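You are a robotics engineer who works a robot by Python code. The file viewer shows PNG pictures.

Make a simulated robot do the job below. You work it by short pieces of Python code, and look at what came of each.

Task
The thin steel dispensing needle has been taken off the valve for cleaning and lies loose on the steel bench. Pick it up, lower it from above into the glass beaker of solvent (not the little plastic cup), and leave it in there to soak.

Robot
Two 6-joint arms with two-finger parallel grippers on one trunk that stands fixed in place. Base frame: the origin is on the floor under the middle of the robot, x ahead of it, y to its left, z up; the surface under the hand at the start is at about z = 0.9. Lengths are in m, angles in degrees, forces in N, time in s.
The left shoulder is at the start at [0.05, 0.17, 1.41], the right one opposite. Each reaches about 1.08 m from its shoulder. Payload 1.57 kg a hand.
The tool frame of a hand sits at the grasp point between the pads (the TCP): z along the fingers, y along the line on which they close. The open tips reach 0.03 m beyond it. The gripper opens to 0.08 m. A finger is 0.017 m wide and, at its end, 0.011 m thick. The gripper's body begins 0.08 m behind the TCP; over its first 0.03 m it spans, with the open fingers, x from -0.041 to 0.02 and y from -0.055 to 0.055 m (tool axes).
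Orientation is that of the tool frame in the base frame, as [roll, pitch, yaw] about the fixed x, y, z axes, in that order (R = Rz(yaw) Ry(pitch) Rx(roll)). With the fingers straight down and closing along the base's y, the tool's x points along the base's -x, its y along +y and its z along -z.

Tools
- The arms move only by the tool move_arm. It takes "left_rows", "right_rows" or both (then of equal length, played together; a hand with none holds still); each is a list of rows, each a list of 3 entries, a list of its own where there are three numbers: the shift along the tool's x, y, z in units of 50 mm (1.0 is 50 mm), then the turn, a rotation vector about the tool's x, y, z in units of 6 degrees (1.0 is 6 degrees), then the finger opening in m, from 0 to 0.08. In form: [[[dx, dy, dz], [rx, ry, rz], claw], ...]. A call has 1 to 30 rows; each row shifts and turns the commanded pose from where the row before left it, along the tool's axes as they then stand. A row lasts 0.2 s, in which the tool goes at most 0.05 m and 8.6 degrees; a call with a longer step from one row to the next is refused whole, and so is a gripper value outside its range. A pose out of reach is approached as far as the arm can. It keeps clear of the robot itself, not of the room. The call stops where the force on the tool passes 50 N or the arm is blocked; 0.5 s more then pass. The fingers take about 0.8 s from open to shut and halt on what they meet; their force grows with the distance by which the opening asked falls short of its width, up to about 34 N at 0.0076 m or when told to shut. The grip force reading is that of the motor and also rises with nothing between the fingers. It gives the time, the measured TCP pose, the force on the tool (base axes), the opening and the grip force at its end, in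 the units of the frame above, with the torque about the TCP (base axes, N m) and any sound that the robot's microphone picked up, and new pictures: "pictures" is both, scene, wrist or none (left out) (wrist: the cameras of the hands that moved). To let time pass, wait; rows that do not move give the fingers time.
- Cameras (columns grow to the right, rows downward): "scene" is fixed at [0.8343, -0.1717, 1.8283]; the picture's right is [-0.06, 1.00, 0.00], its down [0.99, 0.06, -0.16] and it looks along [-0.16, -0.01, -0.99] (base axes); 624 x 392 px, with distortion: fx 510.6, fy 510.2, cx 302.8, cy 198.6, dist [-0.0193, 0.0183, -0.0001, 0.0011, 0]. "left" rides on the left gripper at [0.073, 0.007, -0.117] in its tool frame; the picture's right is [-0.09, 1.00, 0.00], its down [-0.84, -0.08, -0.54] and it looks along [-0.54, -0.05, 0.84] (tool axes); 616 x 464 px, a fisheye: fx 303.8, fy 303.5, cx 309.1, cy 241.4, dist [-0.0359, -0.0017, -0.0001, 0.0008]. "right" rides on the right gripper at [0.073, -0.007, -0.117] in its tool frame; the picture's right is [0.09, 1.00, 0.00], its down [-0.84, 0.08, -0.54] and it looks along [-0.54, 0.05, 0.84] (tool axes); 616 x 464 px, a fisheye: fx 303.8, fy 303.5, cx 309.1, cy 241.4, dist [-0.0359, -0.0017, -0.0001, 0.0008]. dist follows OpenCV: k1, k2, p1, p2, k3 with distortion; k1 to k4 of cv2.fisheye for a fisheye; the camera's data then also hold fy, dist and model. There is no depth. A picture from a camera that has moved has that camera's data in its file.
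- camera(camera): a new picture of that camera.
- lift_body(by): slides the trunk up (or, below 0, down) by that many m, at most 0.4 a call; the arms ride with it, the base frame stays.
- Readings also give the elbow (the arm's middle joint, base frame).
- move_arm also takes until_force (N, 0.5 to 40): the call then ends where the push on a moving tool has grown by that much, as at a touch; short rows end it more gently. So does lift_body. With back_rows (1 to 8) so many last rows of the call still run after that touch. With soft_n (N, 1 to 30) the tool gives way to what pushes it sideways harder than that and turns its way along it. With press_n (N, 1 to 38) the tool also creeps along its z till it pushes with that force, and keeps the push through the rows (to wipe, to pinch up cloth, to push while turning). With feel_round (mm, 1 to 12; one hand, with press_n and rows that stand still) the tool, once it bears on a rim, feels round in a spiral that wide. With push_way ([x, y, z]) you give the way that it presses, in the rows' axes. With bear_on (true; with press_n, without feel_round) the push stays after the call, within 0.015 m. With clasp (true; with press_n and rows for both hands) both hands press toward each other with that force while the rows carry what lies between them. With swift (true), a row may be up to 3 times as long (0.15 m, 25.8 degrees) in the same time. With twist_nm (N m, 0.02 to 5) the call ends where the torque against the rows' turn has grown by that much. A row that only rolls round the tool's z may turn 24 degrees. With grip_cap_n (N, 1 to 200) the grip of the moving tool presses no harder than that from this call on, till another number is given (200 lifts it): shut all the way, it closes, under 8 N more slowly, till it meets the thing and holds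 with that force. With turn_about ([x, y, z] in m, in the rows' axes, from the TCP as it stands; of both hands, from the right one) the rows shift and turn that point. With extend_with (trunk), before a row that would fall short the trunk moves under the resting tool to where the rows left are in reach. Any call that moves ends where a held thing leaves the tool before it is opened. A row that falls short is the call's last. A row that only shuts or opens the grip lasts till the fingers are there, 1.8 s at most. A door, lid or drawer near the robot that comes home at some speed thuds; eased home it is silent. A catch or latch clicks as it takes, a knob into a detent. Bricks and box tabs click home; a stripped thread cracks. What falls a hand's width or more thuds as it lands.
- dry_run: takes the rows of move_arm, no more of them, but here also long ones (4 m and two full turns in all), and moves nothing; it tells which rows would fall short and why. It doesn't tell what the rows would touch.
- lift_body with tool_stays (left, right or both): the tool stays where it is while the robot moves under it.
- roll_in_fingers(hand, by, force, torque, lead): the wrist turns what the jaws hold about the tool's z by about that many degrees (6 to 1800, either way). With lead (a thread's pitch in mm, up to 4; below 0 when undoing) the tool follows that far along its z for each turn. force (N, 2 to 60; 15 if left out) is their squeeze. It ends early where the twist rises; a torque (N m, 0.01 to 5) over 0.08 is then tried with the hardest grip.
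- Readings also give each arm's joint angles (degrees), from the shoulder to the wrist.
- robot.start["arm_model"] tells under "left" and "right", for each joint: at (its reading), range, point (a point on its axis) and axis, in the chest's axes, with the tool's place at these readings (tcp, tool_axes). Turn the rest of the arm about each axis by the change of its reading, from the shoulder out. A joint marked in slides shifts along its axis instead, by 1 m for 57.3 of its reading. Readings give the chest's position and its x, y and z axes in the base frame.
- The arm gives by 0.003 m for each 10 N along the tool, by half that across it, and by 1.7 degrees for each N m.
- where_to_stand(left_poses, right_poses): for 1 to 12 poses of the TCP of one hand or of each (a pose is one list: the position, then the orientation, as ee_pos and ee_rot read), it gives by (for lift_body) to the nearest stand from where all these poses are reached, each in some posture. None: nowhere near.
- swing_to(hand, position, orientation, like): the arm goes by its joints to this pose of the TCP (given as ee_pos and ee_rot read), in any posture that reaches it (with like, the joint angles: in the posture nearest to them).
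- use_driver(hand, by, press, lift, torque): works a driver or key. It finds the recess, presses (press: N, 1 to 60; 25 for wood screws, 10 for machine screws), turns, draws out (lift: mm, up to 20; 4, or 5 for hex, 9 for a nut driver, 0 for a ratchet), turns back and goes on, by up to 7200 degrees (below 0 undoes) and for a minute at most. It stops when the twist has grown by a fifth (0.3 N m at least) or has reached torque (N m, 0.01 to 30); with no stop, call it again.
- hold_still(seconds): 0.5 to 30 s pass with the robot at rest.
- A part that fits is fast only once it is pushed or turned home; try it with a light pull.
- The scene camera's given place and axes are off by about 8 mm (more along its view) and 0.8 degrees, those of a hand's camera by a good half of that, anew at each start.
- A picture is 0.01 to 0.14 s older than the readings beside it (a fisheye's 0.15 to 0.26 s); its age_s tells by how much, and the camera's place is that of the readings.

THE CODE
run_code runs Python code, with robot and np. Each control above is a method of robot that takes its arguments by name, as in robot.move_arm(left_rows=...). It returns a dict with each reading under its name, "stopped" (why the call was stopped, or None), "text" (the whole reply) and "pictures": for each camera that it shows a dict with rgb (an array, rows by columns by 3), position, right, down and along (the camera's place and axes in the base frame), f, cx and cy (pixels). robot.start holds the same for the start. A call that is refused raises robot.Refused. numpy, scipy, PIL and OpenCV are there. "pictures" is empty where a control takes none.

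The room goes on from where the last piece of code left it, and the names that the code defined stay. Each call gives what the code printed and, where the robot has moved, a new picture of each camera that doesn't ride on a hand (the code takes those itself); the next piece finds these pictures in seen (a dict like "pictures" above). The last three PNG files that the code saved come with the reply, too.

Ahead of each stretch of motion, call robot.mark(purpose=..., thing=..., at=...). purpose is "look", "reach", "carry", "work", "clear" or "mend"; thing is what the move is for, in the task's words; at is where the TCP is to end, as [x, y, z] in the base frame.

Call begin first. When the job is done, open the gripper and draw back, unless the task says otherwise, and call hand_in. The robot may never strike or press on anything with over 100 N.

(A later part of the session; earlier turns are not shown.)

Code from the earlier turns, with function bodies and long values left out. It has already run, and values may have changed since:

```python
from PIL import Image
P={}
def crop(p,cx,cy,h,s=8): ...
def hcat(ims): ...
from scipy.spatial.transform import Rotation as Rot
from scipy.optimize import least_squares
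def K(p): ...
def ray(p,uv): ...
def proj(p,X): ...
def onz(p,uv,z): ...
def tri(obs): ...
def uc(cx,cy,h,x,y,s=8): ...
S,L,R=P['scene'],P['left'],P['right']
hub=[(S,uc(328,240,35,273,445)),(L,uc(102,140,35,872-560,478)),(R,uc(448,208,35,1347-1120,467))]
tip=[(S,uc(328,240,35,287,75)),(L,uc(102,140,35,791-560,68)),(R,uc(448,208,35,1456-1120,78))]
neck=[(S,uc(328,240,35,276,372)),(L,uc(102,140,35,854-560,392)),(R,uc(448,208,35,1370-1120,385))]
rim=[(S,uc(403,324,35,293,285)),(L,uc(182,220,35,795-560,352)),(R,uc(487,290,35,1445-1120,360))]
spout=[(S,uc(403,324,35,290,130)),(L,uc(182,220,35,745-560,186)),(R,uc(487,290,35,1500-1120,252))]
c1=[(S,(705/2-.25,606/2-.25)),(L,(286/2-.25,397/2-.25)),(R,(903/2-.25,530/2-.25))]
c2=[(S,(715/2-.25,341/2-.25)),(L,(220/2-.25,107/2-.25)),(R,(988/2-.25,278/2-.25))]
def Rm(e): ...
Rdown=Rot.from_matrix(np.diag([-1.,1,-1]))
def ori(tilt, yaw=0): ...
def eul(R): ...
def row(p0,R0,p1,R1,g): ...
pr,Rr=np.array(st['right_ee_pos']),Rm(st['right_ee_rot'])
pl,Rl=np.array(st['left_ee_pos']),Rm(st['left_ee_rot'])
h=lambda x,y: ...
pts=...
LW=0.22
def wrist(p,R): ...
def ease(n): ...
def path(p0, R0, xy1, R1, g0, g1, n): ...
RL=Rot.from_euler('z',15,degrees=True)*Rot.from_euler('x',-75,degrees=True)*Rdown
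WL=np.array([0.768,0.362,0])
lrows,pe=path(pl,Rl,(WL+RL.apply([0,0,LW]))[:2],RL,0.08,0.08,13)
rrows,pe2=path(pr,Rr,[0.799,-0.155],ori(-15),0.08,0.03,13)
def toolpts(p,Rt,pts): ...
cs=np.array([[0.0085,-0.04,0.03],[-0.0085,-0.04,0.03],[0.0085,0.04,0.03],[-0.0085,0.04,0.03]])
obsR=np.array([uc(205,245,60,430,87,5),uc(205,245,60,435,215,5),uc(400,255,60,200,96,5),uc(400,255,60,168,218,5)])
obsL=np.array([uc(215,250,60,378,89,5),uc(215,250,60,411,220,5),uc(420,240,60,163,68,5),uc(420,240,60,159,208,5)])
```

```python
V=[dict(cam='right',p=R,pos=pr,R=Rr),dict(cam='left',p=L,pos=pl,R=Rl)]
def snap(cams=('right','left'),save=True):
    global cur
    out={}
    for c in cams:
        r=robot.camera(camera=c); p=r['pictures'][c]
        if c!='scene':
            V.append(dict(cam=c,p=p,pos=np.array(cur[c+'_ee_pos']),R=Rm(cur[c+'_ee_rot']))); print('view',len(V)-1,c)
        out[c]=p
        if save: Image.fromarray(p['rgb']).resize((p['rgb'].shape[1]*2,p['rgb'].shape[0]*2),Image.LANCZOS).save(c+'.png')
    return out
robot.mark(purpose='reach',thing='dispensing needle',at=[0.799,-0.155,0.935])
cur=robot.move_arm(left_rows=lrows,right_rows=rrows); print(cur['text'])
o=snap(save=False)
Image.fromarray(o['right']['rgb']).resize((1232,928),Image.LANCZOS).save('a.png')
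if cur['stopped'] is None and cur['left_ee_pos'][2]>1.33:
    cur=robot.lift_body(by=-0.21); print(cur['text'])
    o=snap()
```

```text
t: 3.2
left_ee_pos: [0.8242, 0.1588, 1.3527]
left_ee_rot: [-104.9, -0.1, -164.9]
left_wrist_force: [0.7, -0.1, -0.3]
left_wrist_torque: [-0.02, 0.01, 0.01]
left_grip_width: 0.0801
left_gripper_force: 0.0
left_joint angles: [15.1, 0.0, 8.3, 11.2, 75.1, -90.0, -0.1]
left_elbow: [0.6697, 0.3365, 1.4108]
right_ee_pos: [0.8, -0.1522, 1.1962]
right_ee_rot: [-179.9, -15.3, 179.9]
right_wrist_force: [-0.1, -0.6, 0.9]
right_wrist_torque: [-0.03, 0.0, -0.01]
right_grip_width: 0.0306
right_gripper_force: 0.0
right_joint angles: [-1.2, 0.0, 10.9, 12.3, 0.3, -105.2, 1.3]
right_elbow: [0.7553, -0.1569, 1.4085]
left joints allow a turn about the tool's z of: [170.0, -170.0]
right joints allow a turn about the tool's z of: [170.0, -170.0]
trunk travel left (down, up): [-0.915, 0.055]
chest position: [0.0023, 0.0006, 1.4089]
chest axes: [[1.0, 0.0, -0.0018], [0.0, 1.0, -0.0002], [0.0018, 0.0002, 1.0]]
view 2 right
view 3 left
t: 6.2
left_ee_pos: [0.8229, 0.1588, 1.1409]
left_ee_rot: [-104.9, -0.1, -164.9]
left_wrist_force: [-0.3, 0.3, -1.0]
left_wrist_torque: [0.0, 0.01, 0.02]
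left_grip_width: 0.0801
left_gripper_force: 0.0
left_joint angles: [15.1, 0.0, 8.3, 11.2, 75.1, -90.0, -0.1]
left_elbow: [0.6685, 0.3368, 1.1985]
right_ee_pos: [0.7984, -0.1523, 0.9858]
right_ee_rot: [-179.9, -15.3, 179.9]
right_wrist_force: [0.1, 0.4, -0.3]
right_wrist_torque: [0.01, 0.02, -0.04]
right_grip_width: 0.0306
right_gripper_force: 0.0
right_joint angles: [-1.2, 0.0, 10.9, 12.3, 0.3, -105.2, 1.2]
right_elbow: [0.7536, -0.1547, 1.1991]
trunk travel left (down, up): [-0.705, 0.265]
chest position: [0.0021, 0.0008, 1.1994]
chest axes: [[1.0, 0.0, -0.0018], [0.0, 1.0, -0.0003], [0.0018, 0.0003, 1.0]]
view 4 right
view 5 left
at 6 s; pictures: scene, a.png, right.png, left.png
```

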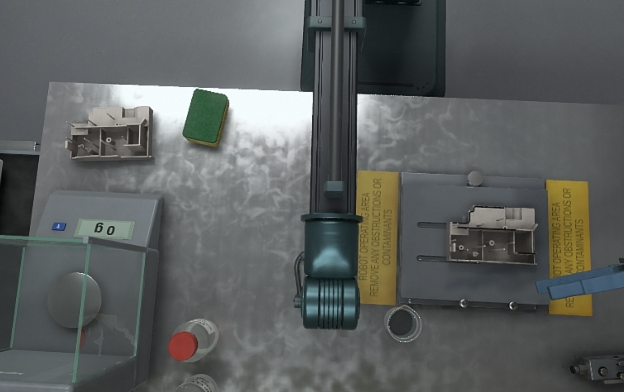

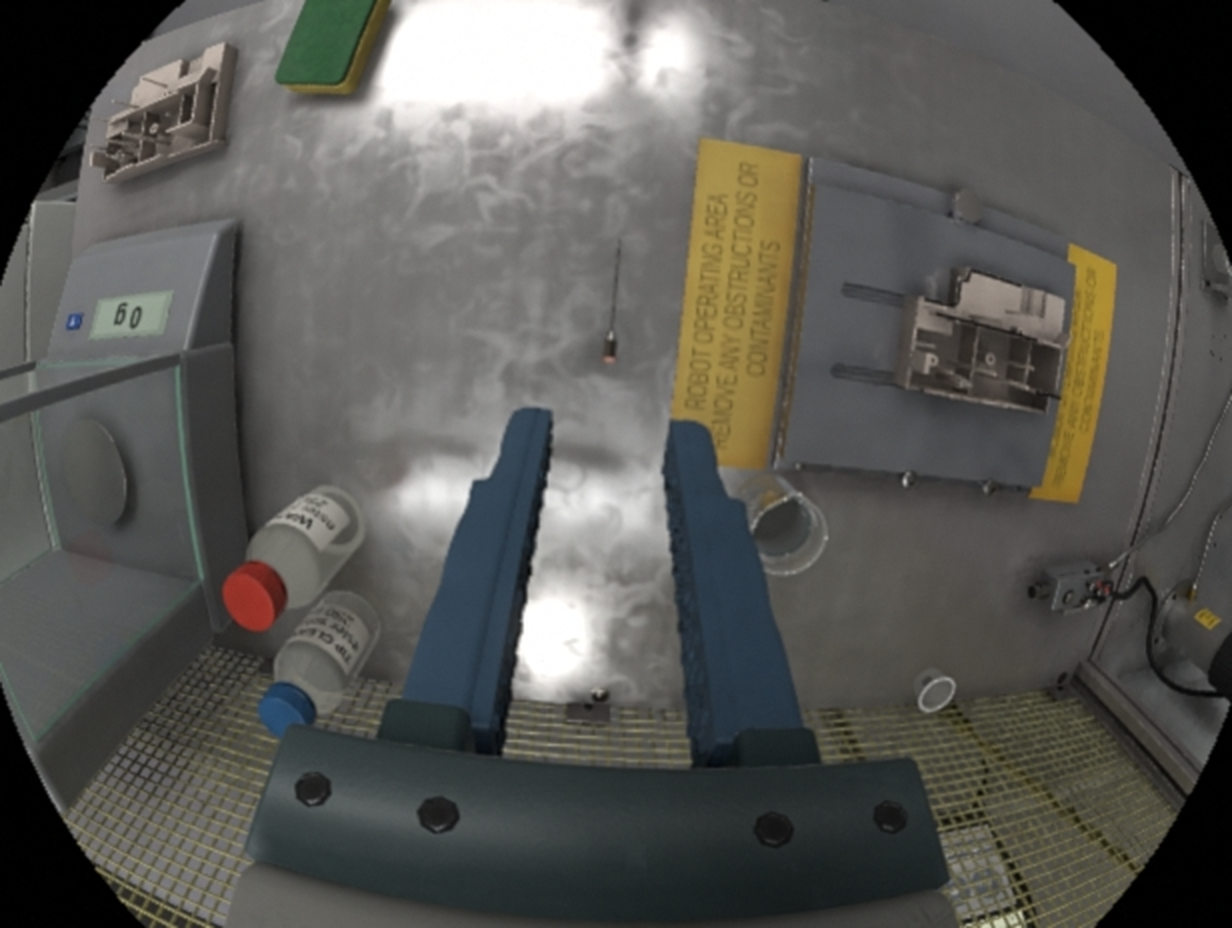

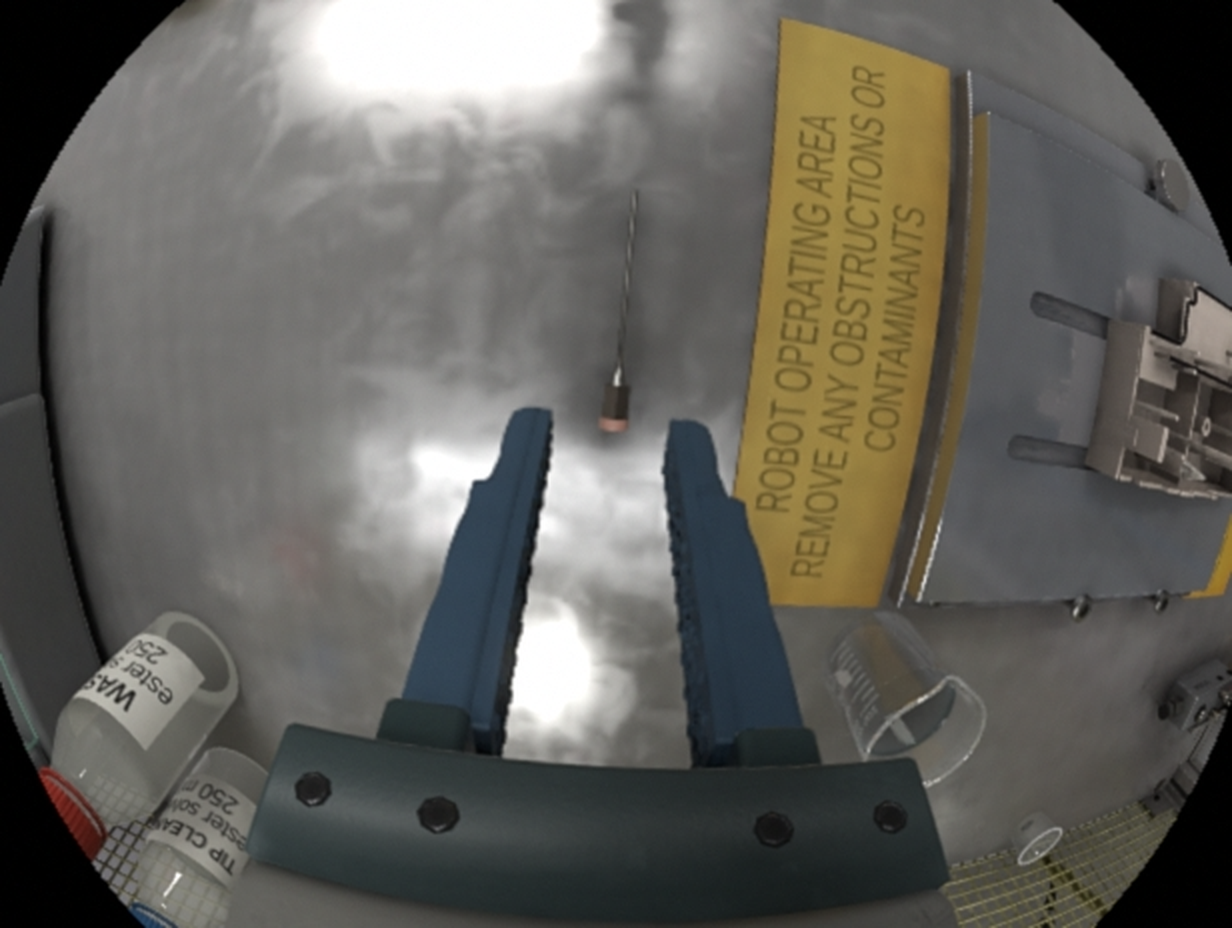

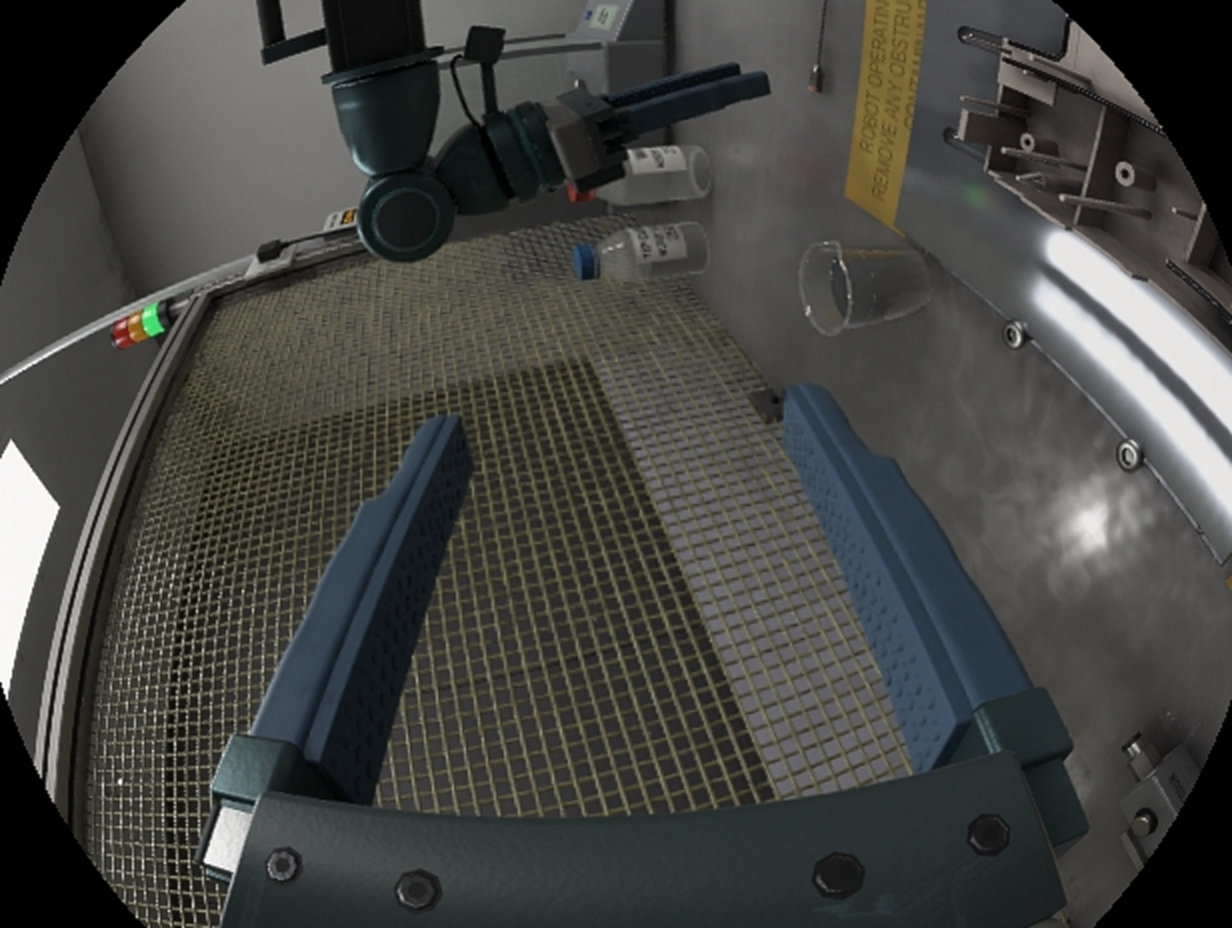

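```python
from PIL import ImageDraw
def tile(p,cx,cy,h=12,s=12,label='',gain=1.0):
    a=np.clip(p['rgb'].astype(float)*gain,0,255).astype(np.uint8)
    im=Image.fromarray(a).crop((cx-h,cy-h,cx+h,cy+h)).resize((2*h*s,2*h*s),Image.BICUBIC)
    d=ImageDraw.Draw(im); d.text((3,3),f'{label} {cx},{cy}',fill=(0,255,0)); d.rectangle((0,0,im.width-1,im.height-1),outline=(0,0,0))
    return im
def vcat(ims):
    H=sum(i.height for i in ims);W=max(i.width for i in ims)
    o=Image.new('RGB',(W,H));y=0
    for i in ims:o.paste(i,(0,y));y+=i.height
    return o
Image.fromarray(V[3]['p']['rgb']).resize((1232,928),Image.LANCZOS).save('a.png')
hcat([tile(V[4]['p'],305,215,45,10,gain=1.3),tile(V[4]['p'],316,105,20,10,gain=1.3)]).save('b.png')
hcat([tile(V[5]['p'],385,40,35,12,gain=1.5),tile(V[2]['p'],307,150,35,12,gain=1.3)]).save('c.png')
```

```text
at 6 s; pictures: a.png, b.png, c.png
```

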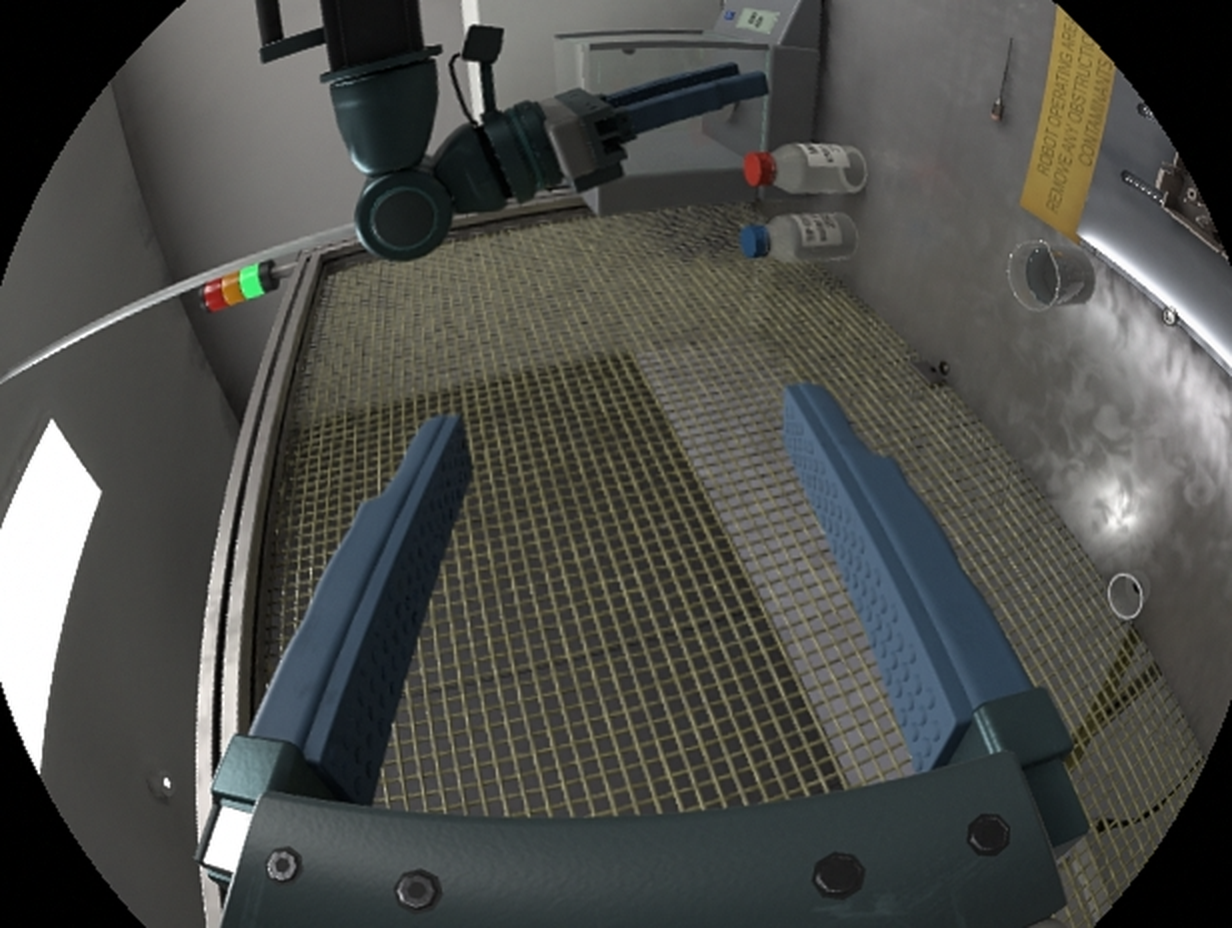

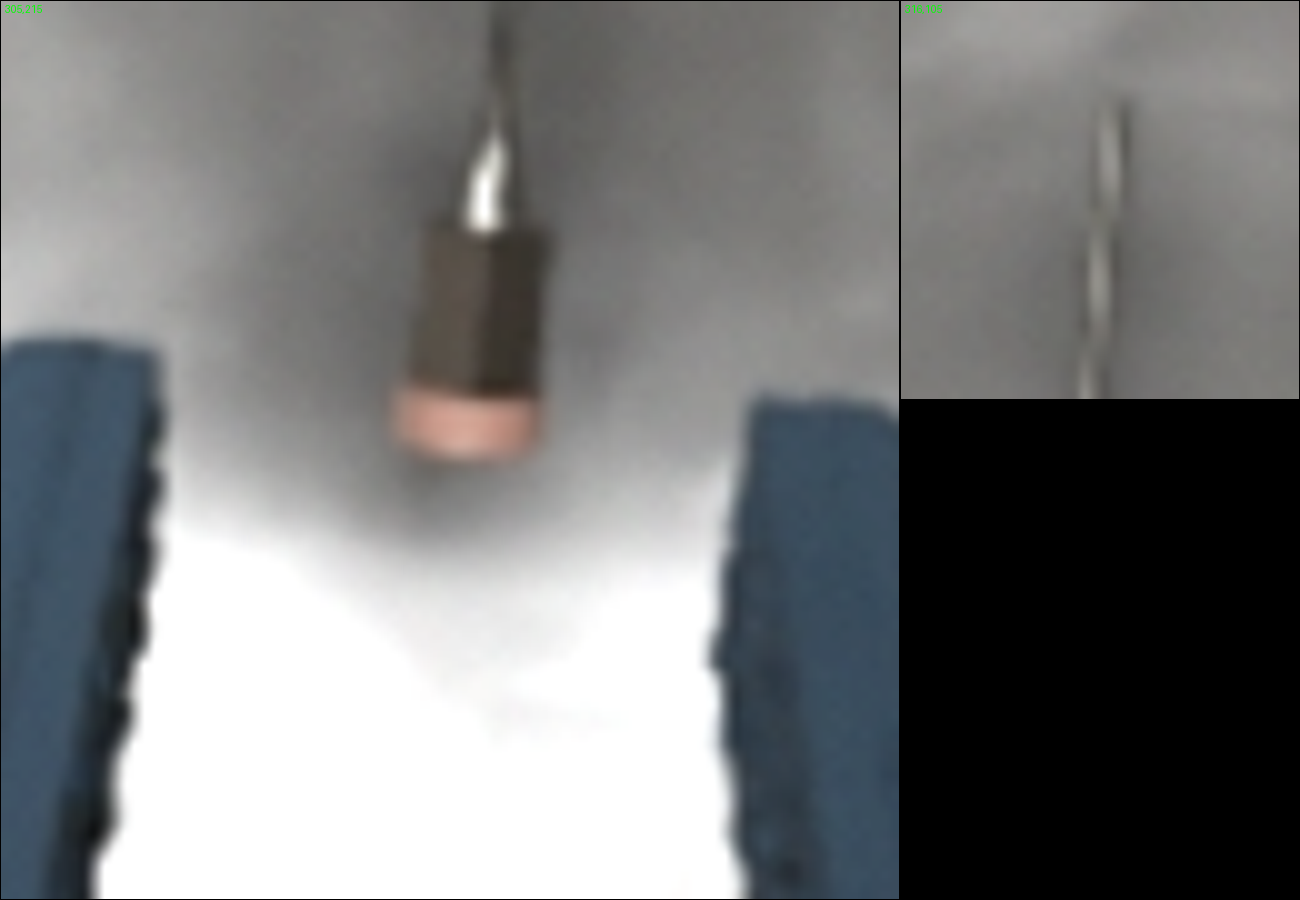

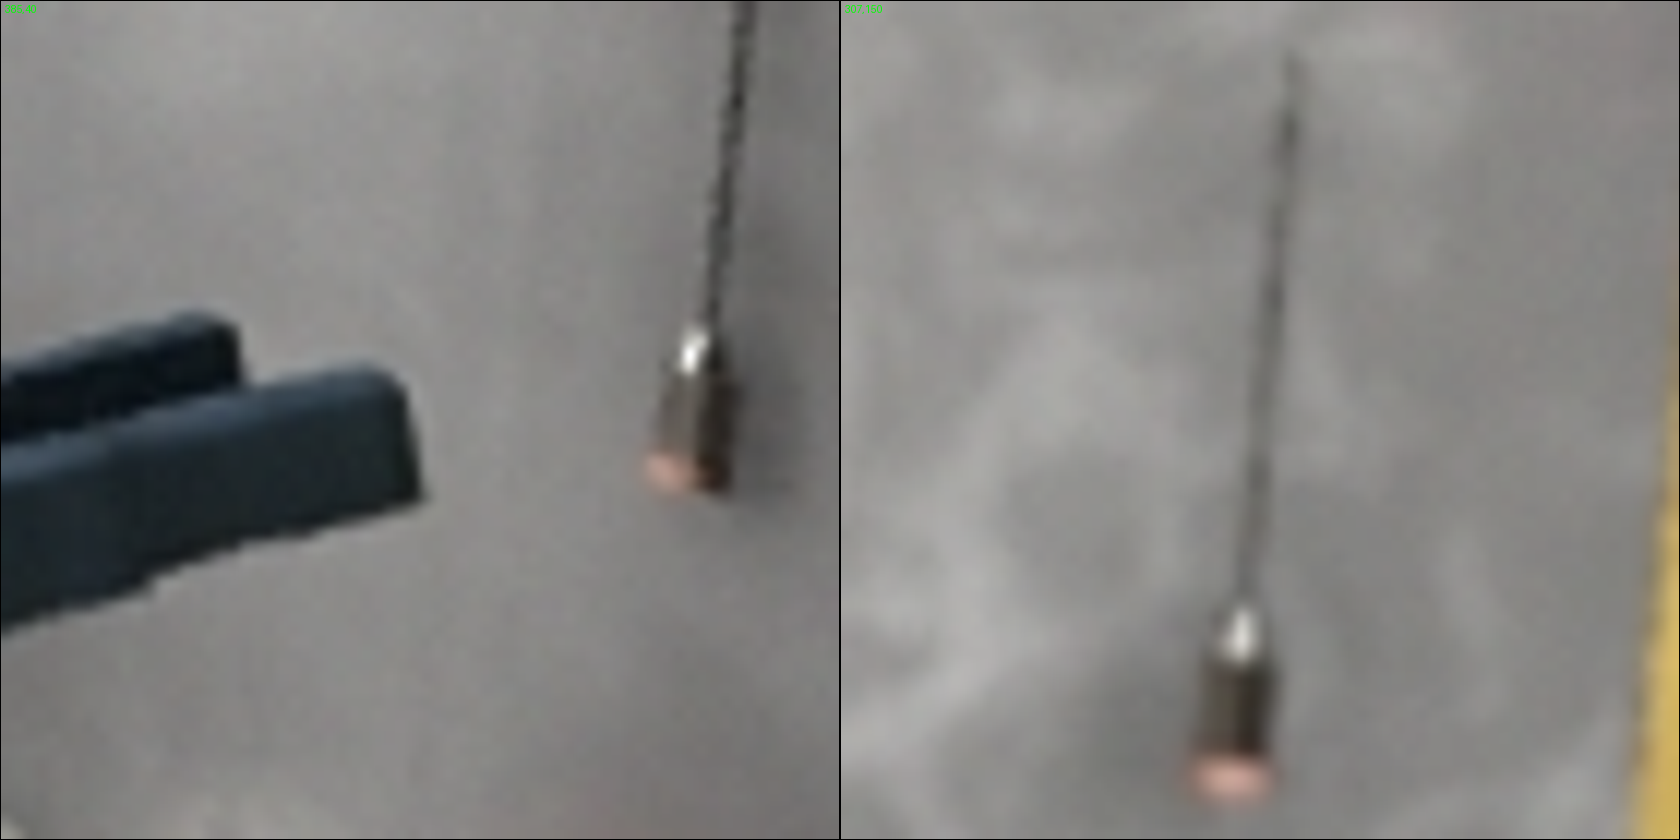

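```python
F={'c1':{0:(451,265),1:(143,198),3:(511,102),5:(422,98)},
   'c2':{0:(494,139),1:(110,53),2:(350,69),4:(390,9)},
   'c3':{0:(484,267),2:(384,234),3:(538,120),4:(440,303),5:(448,116)},
   'pin1':{0:(528,272),1:(252,181),2:(454,240),3:(585,158),4:(540,303),5:(507,167)},
   'pin2':{0:(551,273),1:(315,174),2:(494,244),4:(580,300),5:(565,227)},
   'cup':{0:(515,337),1:(337,293),2:(468,347),3:(562,298),4:(520,423)}}
rowsim=[hcat([tile(V[v]['p'],*uv,h=14,s=10,label=f'{n} v{v}',gain=1.3) for v,uv in d.items()]) for n,d in F.items()]
vcat(rowsim[:3]).save('a.png');vcat(rowsim[3:]).save('b.png')
vcat([hcat([tile(V[5]['p'],433,143,40,8,gain=1.8),tile(V[4]['p'],455,352,45,8,gain=1.5)]),hcat([tile(V[3]['p'],526,137,30,10,gain=1.5),tile(V[2]['p'],390,262,30,10,gain=1.5)])]).save('c.png')
```

```text
at 6 s; pictures: a.png, b.png, c.png
```

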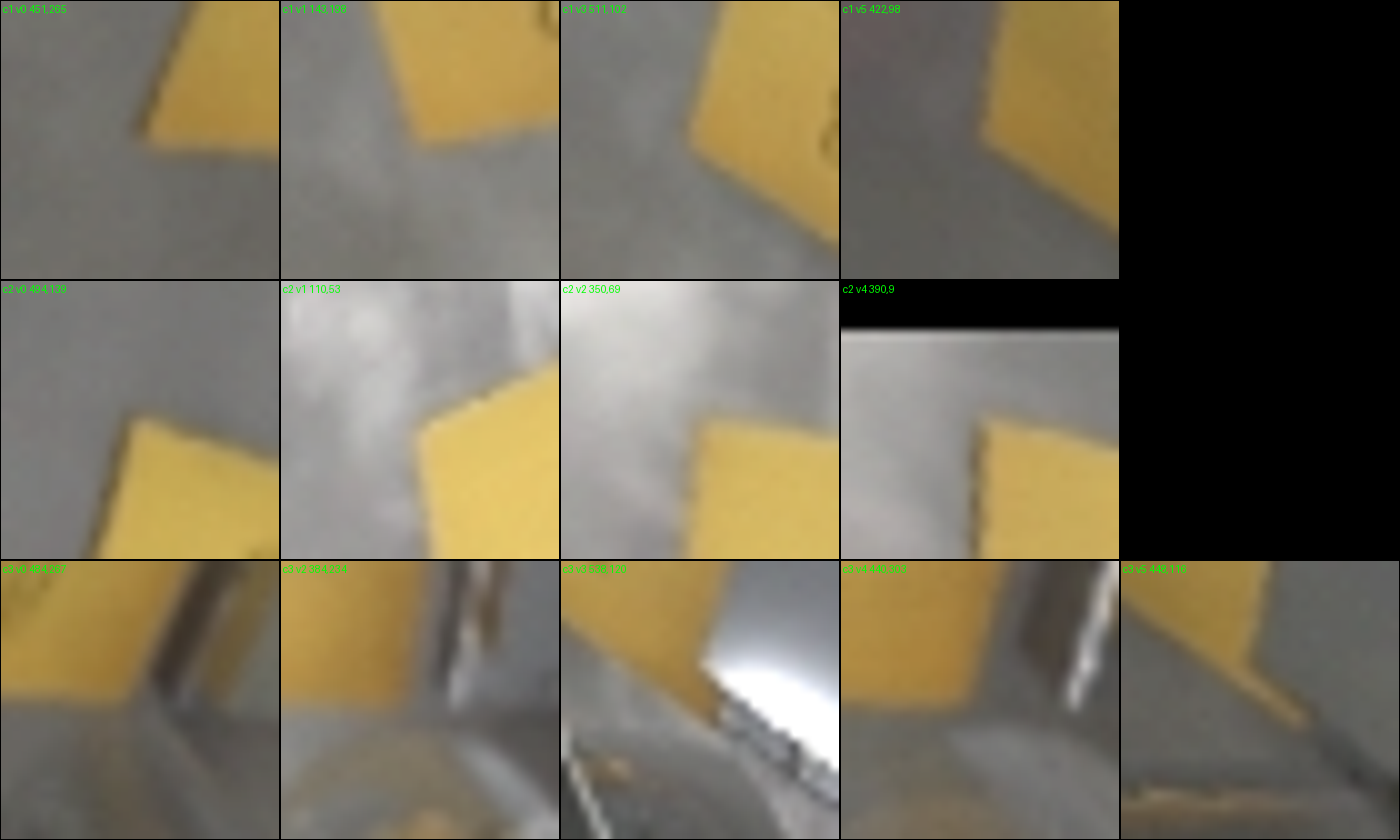

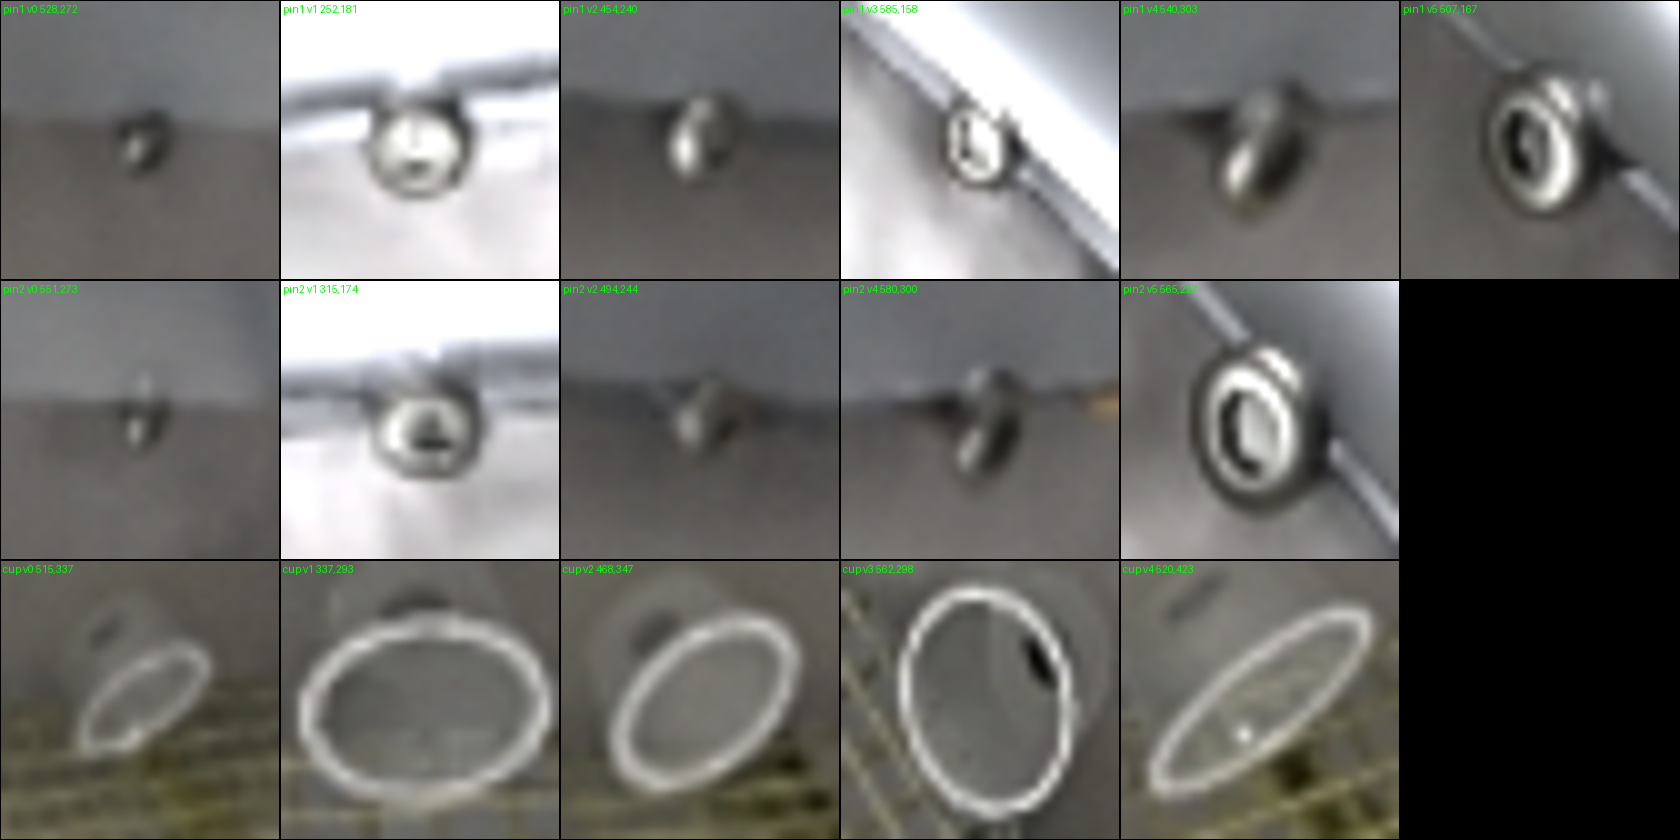

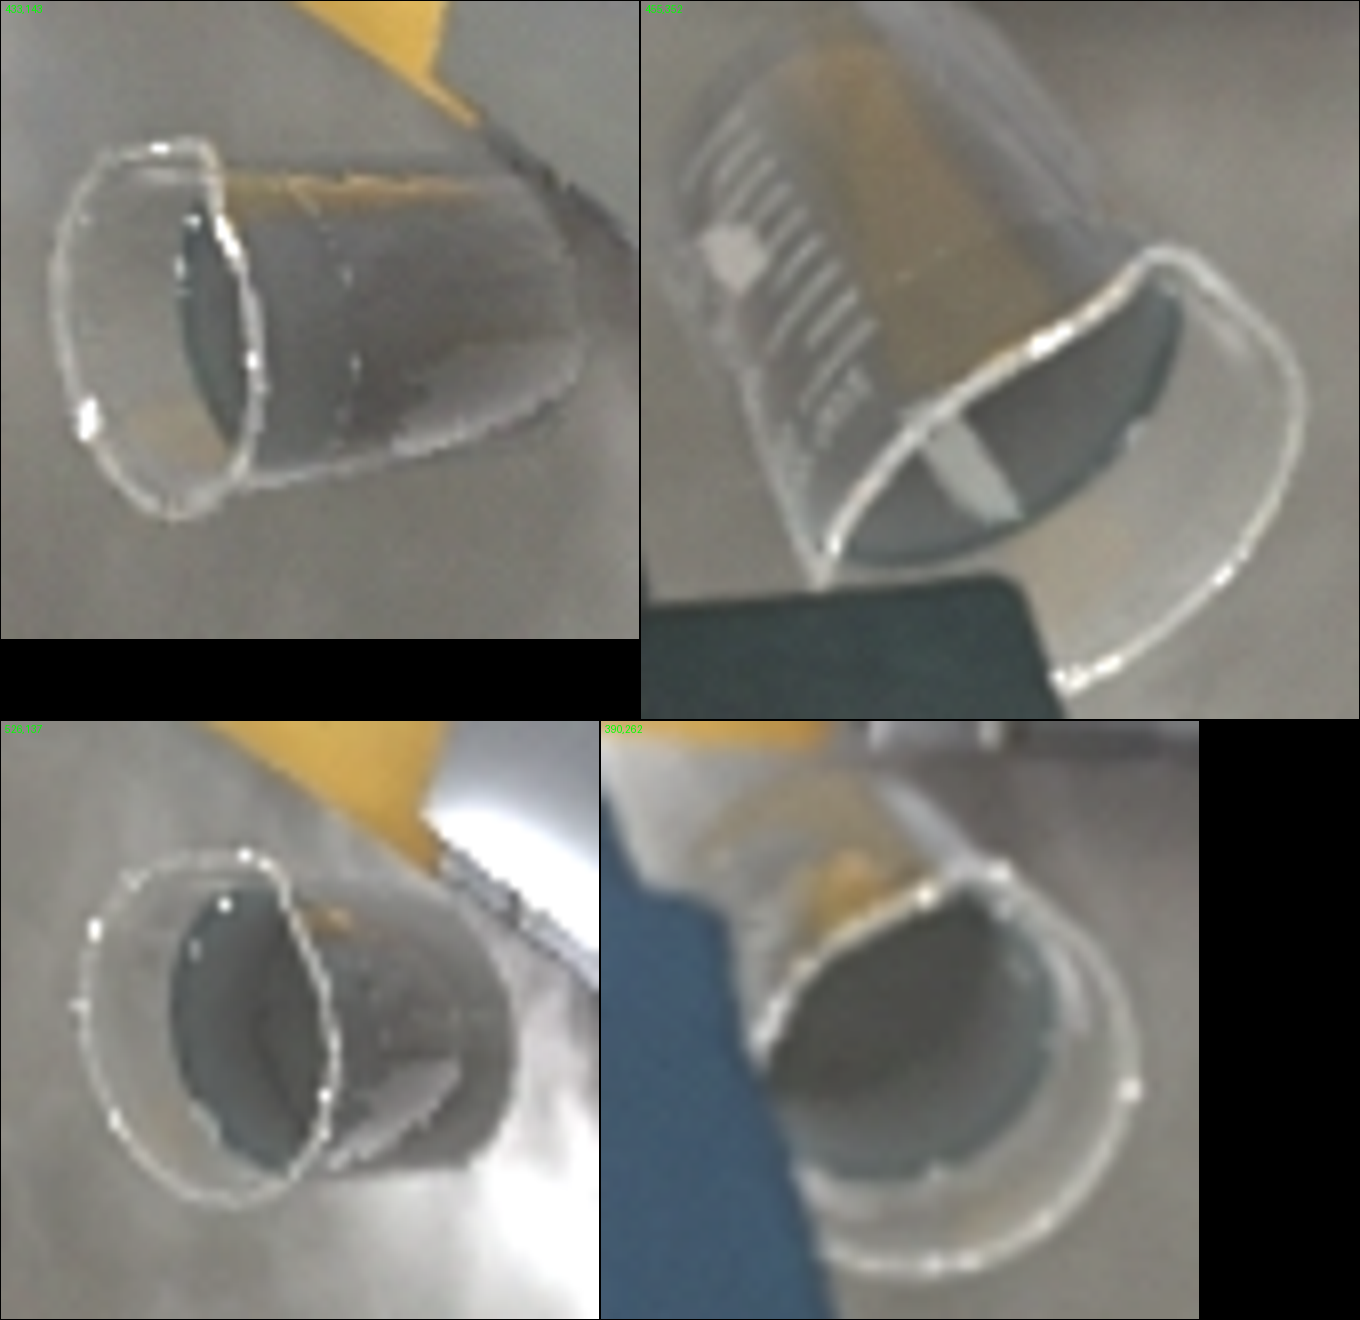

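```python
def T(n,v,x,y): return uc(*F[n][v],14,x%280,y%280,10)
O={}
for n,l in {'c1':[(0,143,149),(1,417,151),(3,688,144),(5,980,138)],
 'c2':[(0,134,413),(1,415,432),(2,698,417),(4,982,415)],
 'c3':[(0,130,703),(2,405,709),(4,970,708)],
 'pin1':[(0,146,147),(1,418,152),(2,703,143),(3,975,146),(4,1263,163),(5,1530,148)],
 'pin2':[(0,146,423),(1,428,436),(2,706,424),(4,988,437),(5,1248,428)],
 'cup':[(0,145,699),(1,425,711),(2,705,703),(3,986,701),(4,1261,701)]}.items():
    O[n]={v:T(n,v,x,y) for v,x,y in l}
O['hub']={0:hub[2][1],1:uc(102,140,35,876-560,474),2:uc(307,150,35,1232-840,778,12),4:uc(305,215,45,467,418,10),5:uc(385,40,35,686,472,12),3:h(997,118)}
O['tip']={1:tip[1][1],2:uc(307,150,35,1297-840,55,12),4:uc(316,105,20,1114-900,98,10),3:h(1011,38)}
O['sh']={2:uc(307,150,35,1240-840,658,12),4:uc(305,215,45,489,224,10),5:uc(385,40,35,703,375,12)}
O['spout']={0:spout[2][1],1:spout[1][1],5:uc(433,143,40,200,146,8),4:uc(455,352,45,1160-640,253,8),2:uc(390,262,30,980-600,868-720,10),3:uc(526,137,30,268,860-720,10)}
RIM={5:[uc(433,143,40,x,y,8) for x,y in [(80,190),(57,270),(65,355),(90,420),(130,492),(178,516),(240,475),(257,380),(248,290)]],
 4:[uc(455,352,45,x-640,y,8) for x,y in [(832,548),(870,482),(915,432),(965,393),(1280,345),(1299,410),(1275,500),(1223,575),(1110,665)]],
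 3:[uc(526,137,30,x,y-720,10) for x,y in [(133,882),(96,930),(82,1005),(115,1120),(165,1183),(230,1203),(295,1172),(328,1097),(330,1010)]],
 2:[uc(390,262,30,x-600,y-720,10) for x,y in [(768,1030),(805,968),(1100,975),(1130,1088),(1100,1165),(1043,1222),(968,1262),(880,1268)]],
 1:[uc(182,220,35,x-560,y,8) for x,y in [(665,265),(648,330),(665,395),(708,445),(790,486),(860,482),(920,435),(938,370)]]}
# finger corners: (view seen in, view whose hand, sx, sy, opening, uv)
FC=[(0,0,sx,sy,0.08,obsR[i]) for i,(sx,sy) in enumerate([(1,-1),(-1,-1),(1,1),(-1,1)])]+[(1,1,sx,sy,0.08,obsL[i]) for i,(sx,sy) in enumerate([(1,-1),(-1,-1),(1,1),(-1,1)])]
FC+=[(4,4,1,-1,0.0306,uc(305,215,45,163,347,10)),(4,4,1,1,0.0306,uc(305,215,45,750,396,10)),(4,4,-1,1,0.0306,uc(305,215,45,710,660,10))]
FC+=[(5,4,1,-1,0.0306,uc(385,40,35,236,322,12))]
def corr(p,m,e=np.zeros(6)):
    M=np.stack([p['right'],p['down'],p['along']],1)
    M2=Rot.from_rotvec(e[3:]).as_matrix()@M@Rot.from_rotvec(m[3:]).as_matrix()
    q=dict(p); q['position']=p['position']+M@m[:3]+e[:3]; q['right'],q['down'],q['along']=M2.T
    return q
def solve():
    global names,sol,C,X,mount,fg,rimp,E
    names=list(O); nv=len(V)
    x0=np.concatenate([np.zeros(12),np.zeros(6*nv),[0,0.0085,0.03,0],[0.9,-0.025,0.97,0.027]]+[tri([(V[v]['p'],uv) for v,uv in O[n].items()])[0] for n in names])
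    def unpack(x):
        mount={'right':x[:6],'left':x[6:12]};E=x[12:12+6*nv].reshape(nv,6);k=12+6*nv
        return mount,E,x[k:k+4],x[k+4:k+8],dict(zip(names,x[k+8:].reshape(-1,3)))
    def res(x):
        mount,E,fg,rimp,X=unpack(x)
        C=[corr(V[i]['p'],mount[V[i]['cam']],E[i]) for i in range(nv)]
        r=[]
        for n in names:
            for v,uv in O[n].items(): r+=list((proj(C[v],X[n])[0]-uv)/0.5)
        for v,hv,sx,sy,g,uv in FC:
            pt=V[hv]['pos']+V[hv]['R'].apply([fg[0]+sx*fg[1],sy*(g/2+fg[3]),fg[2]])
            c=corr(V[v]['p'],mount[V[v]['cam']]) if v==hv else C[v]
            if v!=hv: pt=pt+E[hv][:3]
            r+=list((proj(c,pt)[0]-uv)/0.7)
        for v,l in RIM.items():
            a=np.linspace(0,2*np.pi,360); ring=proj(C[v],np.stack([rimp[0]+rimp[3]*np.cos(a),rimp[1]+rimp[3]*np.sin(a),rimp[2]+0*a],1))
            for uv in l:
                i=min(np.argmin(np.linalg.norm(ring-uv,axis=1)),358); t=ring[i+1]-ring[i]; t/=np.linalg.norm(t); d=np.array(uv)-ring[i]
                r.append((t[0]*d[1]-t[1]*d[0])/0.7)
        for m in mount.values(): r+=list(m/np.array([0.003]*3+[np.radians(0.4)]*3))
        r+=list((E/np.array([0.0008]*3+[np.radians(0.12)]*3)).ravel())
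        r+=list((fg-[0,0.0085,0.03,0])/[0.0005,0.001,0.003,0.0005])
        return np.array(r)
    sol=least_squares(res,x0,loss='soft_l1',x_scale=0.001)
    mount,E,fg,rimp,X=unpack(sol.x)
    C=[corr(V[i]['p'],mount[V[i]['cam']],E[i]) for i in range(nv)]
    print('rms',np.sqrt(np.mean(sol.fun**2)),np.abs(sol.fun).max());print(mount);print('E',E);print('finger',fg,'rim',rimp)
    for n in names: print(n,X[n])
solve()
```

```text
rms 0.5524767402296318 3.4119395945995494
{'right': array([ 0.0038, -0.0058, -0.0044, -0.0025, -0.0018, -0.0008]), 'left': array([-0.002 , -0.0039,  0.0102, -0.0042,  0.0023,  0.0051])}
E [[ 0.0002  0.0004 -0.0001  0.0007  0.0004 -0.0011]
 [-0.      0.0002 -0.      0.001  -0.0002 -0.0003]
 [ 0.0002 -0.0008  0.0002 -0.0007 -0.001  -0.0005]
 [ 0.0001  0.0004 -0.0002  0.0014 -0.      0.0003]
 [-0.0005  0.     -0.     -0.0007  0.      0.002 ]
 [-0.0001 -0.0004  0.0002 -0.0017 -0.      0.0001]]
finger [-0.0001  0.008   0.0263  0.0004] rim [ 0.8969 -0.0211  0.968   0.0272]
c1 [ 0.8692 -0.102   0.9038]
c2 [ 0.6287 -0.1009  0.9039]
c3 [ 0.8686 -0.0263  0.9043]
pin1 [0.8605 0.0872 0.9271]
pin2 [0.8603 0.1717 0.9268]
cup [1.0702 0.1902 0.9246]
hub [ 0.7976 -0.1499  0.9072]
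tip [ 0.7121 -0.1498  0.9027]
sh [ 0.7835 -0.1496  0.9062]
spout [ 0.8658 -0.0213  0.9652]
at 6 s; pictures: none, as the robot has not moved
```

```python
def pose(side='right'): return np.array(cur[side+'_ee_pos']),Rm(cur[side+'_ee_rot'])
def brief(r): print({k:r[k] for k in ['t','stopped','right_ee_pos','right_ee_rot','right_wrist_force','right_grip_width','right_gripper_force','left_ee_pos','left_wrist_force']})
robot.mark(purpose='reach',thing='dispensing needle',at=[0.7995,-0.1498,0.9305])
p0,R0=pose()
cur=robot.move_arm(right_rows=[row(p0,R0,p0+[0.0012,0.0025,0],R0,0.03)]); brief(cur)
cur=robot.lift_body(by=-0.048); brief(cur)
o=snap(save=False)
hcat([tile(o['right'],305,215,55,8,gain=1.2),tile(o['left'],385,45,35,12,gain=1.5)]).save('a.png')
```

```text
{'t': 7.0, 'stopped': None, 'right_ee_pos': [0.8003, -0.1494, 0.9856], 'right_ee_rot': [-180.0, -15.3, 179.9], 'right_wrist_force': [0.2, 0.1, -0.5], 'right_grip_width': 0.0306, 'right_gripper_force': 0.1, 'left_ee_pos': [0.8228, 0.159, 1.1409], 'left_wrist_force': [0.9, -0.6, -0.3]}
{'t': 7.9, 'stopped': None, 'right_ee_pos': [0.8013, -0.1504, 0.9364], 'right_ee_rot': [-180.0, -15.3, 179.9], 'right_wrist_force': [-0.3, 0.3, -0.3], 'right_grip_width': 0.0306, 'right_gripper_force': 0.1, 'left_ee_pos': [0.8235, 0.1592, 1.0931], 'left_wrist_force': [0.7, -0.7, -0.2]}
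view 6 right
view 7 left
at 8 s; pictures: scene, a.png
```

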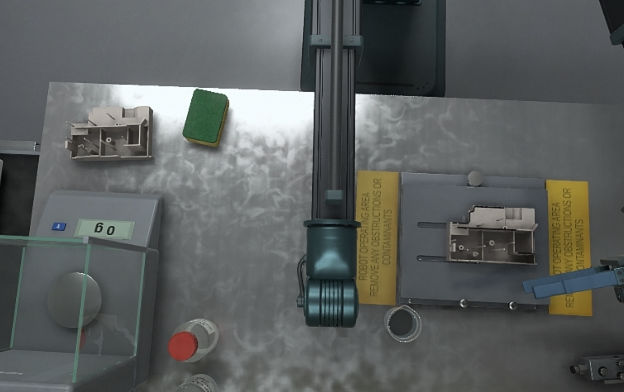

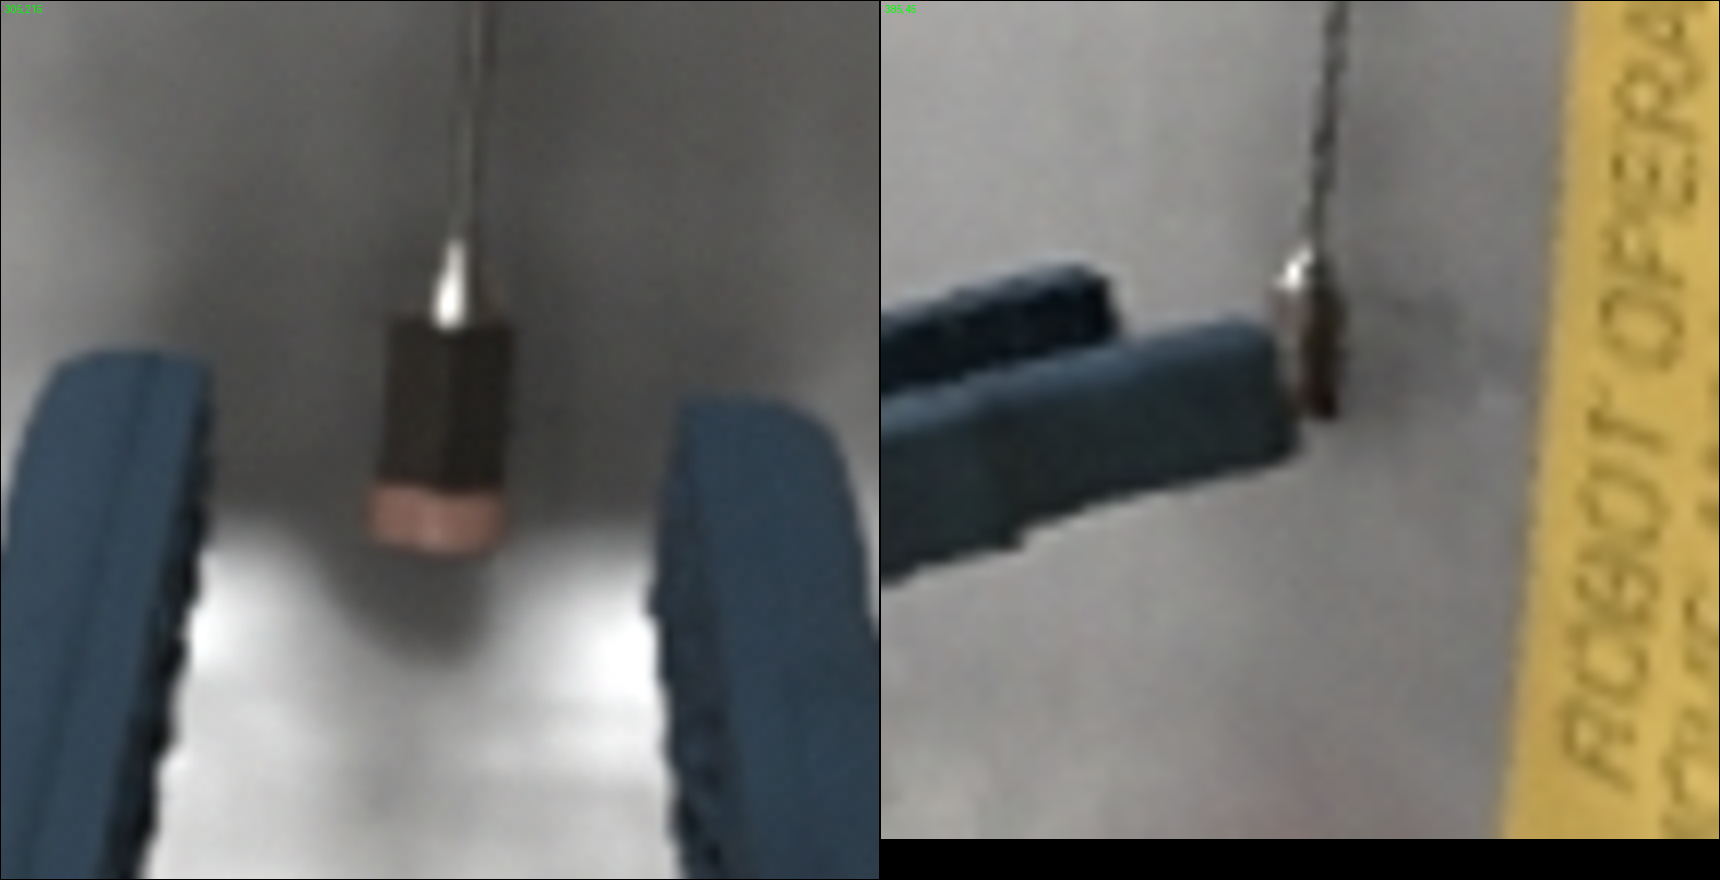

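```python
O['hub'][6]=uc(305,215,55,437,514,8); O['sh'][6]=uc(305,215,55,454,319,8); O['sh'][7]=uc(385,45,35,1306-880,292,12)
FC+=[(7,6,1,-1,0.0306,uc(385,45,35,1106-880,275,12))]
solve()
p0,R0=pose()
for n in ['hub','sh','tip']: print(n,R0.inv().apply(X[n]-p0-E[6][:3]))
cn=p0+E[6][:3]+R0.apply([[sx*fg[1],sy*0.0157,fg[2]] for sx in (1,-1) for sy in (-1,1)]);print(cn)
def overlay(c,pts,cx,cy,hh,s,gain=1.3,col=(255,0,0)):
    im=tile(c,cx,cy,hh,s,gain=gain); d=ImageDraw.Draw(im)
    for u,v in proj(c,pts):
        x=(u+.5-cx+hh)*s;y=(v+.5-cy+hh)*s; d.ellipse((x-2,y-2,x+2,y+2),fill=col)
    return im
pts=np.vstack([cn]+[X[n] for n in X])
hcat([overlay(C[6],pts,305,160,100,4),overlay(C[7],pts,385,45,35,12)]).save('a.png')
Image.fromarray(V[7]['p']['rgb']).resize((1232,928),Image.LANCZOS).save('b.png')
```

```text
rms 0.6907076763964108 4.475624896342083
{'right': array([ 0.0036, -0.0056, -0.0034, -0.0021, -0.0011, -0.0003]), 'left': array([-0.0024, -0.0038,  0.0108, -0.005 ,  0.0047,  0.0068])}
E [[ 0.0001  0.0003 -0.0002  0.0006  0.0009 -0.001 ]
 [-0.0001  0.0004 -0.0001  0.0015  0.0004  0.    ]
 [ 0.0003 -0.0006  0.0001 -0.0004 -0.0013 -0.0005]
 [ 0.0001  0.0005 -0.0003  0.002   0.      0.0001]
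 [-0.0004  0.0004 -0.0004 -0.0003  0.0002  0.0019]
 [-0.0001 -0.0001 -0.0001  0.0001 -0.0001  0.0001]
 [-0.0002 -0.0012  0.0005 -0.0005 -0.0002 -0.0002]
 [ 0.0004 -0.0002  0.0005 -0.002  -0.0007  0.0009]]
finger [-0.0001  0.0079  0.0259  0.0002] rim [ 0.8976 -0.0204  0.9665  0.0273]
c1 [ 0.8699 -0.1012  0.9018]
c2 [ 0.6289 -0.1002  0.9023]
c3 [ 0.8693 -0.0255  0.9027]
pin1 [0.8611 0.0881 0.9258]
pin2 [0.861  0.1726 0.9256]
cup [1.0715 0.1914 0.9231]
hub [ 0.7981 -0.1492  0.905 ]
tip [ 0.7124 -0.1492  0.9007]
sh [ 0.7845 -0.149   0.9015]
spout [ 0.8665 -0.0206  0.9637]
hub [-0.0056  0.0024  0.0316]
sh [0.0067 0.0026 0.0386]
tip [0.076  0.0023 0.0584]
[[ 0.7866 -0.1673  0.914 ]
 [ 0.7866 -0.1359  0.914 ]
 [ 0.8019 -0.1673  0.9098]
 [ 0.802  -0.1359  0.9098]]
at 8 s; pictures: a.png, b.png
```

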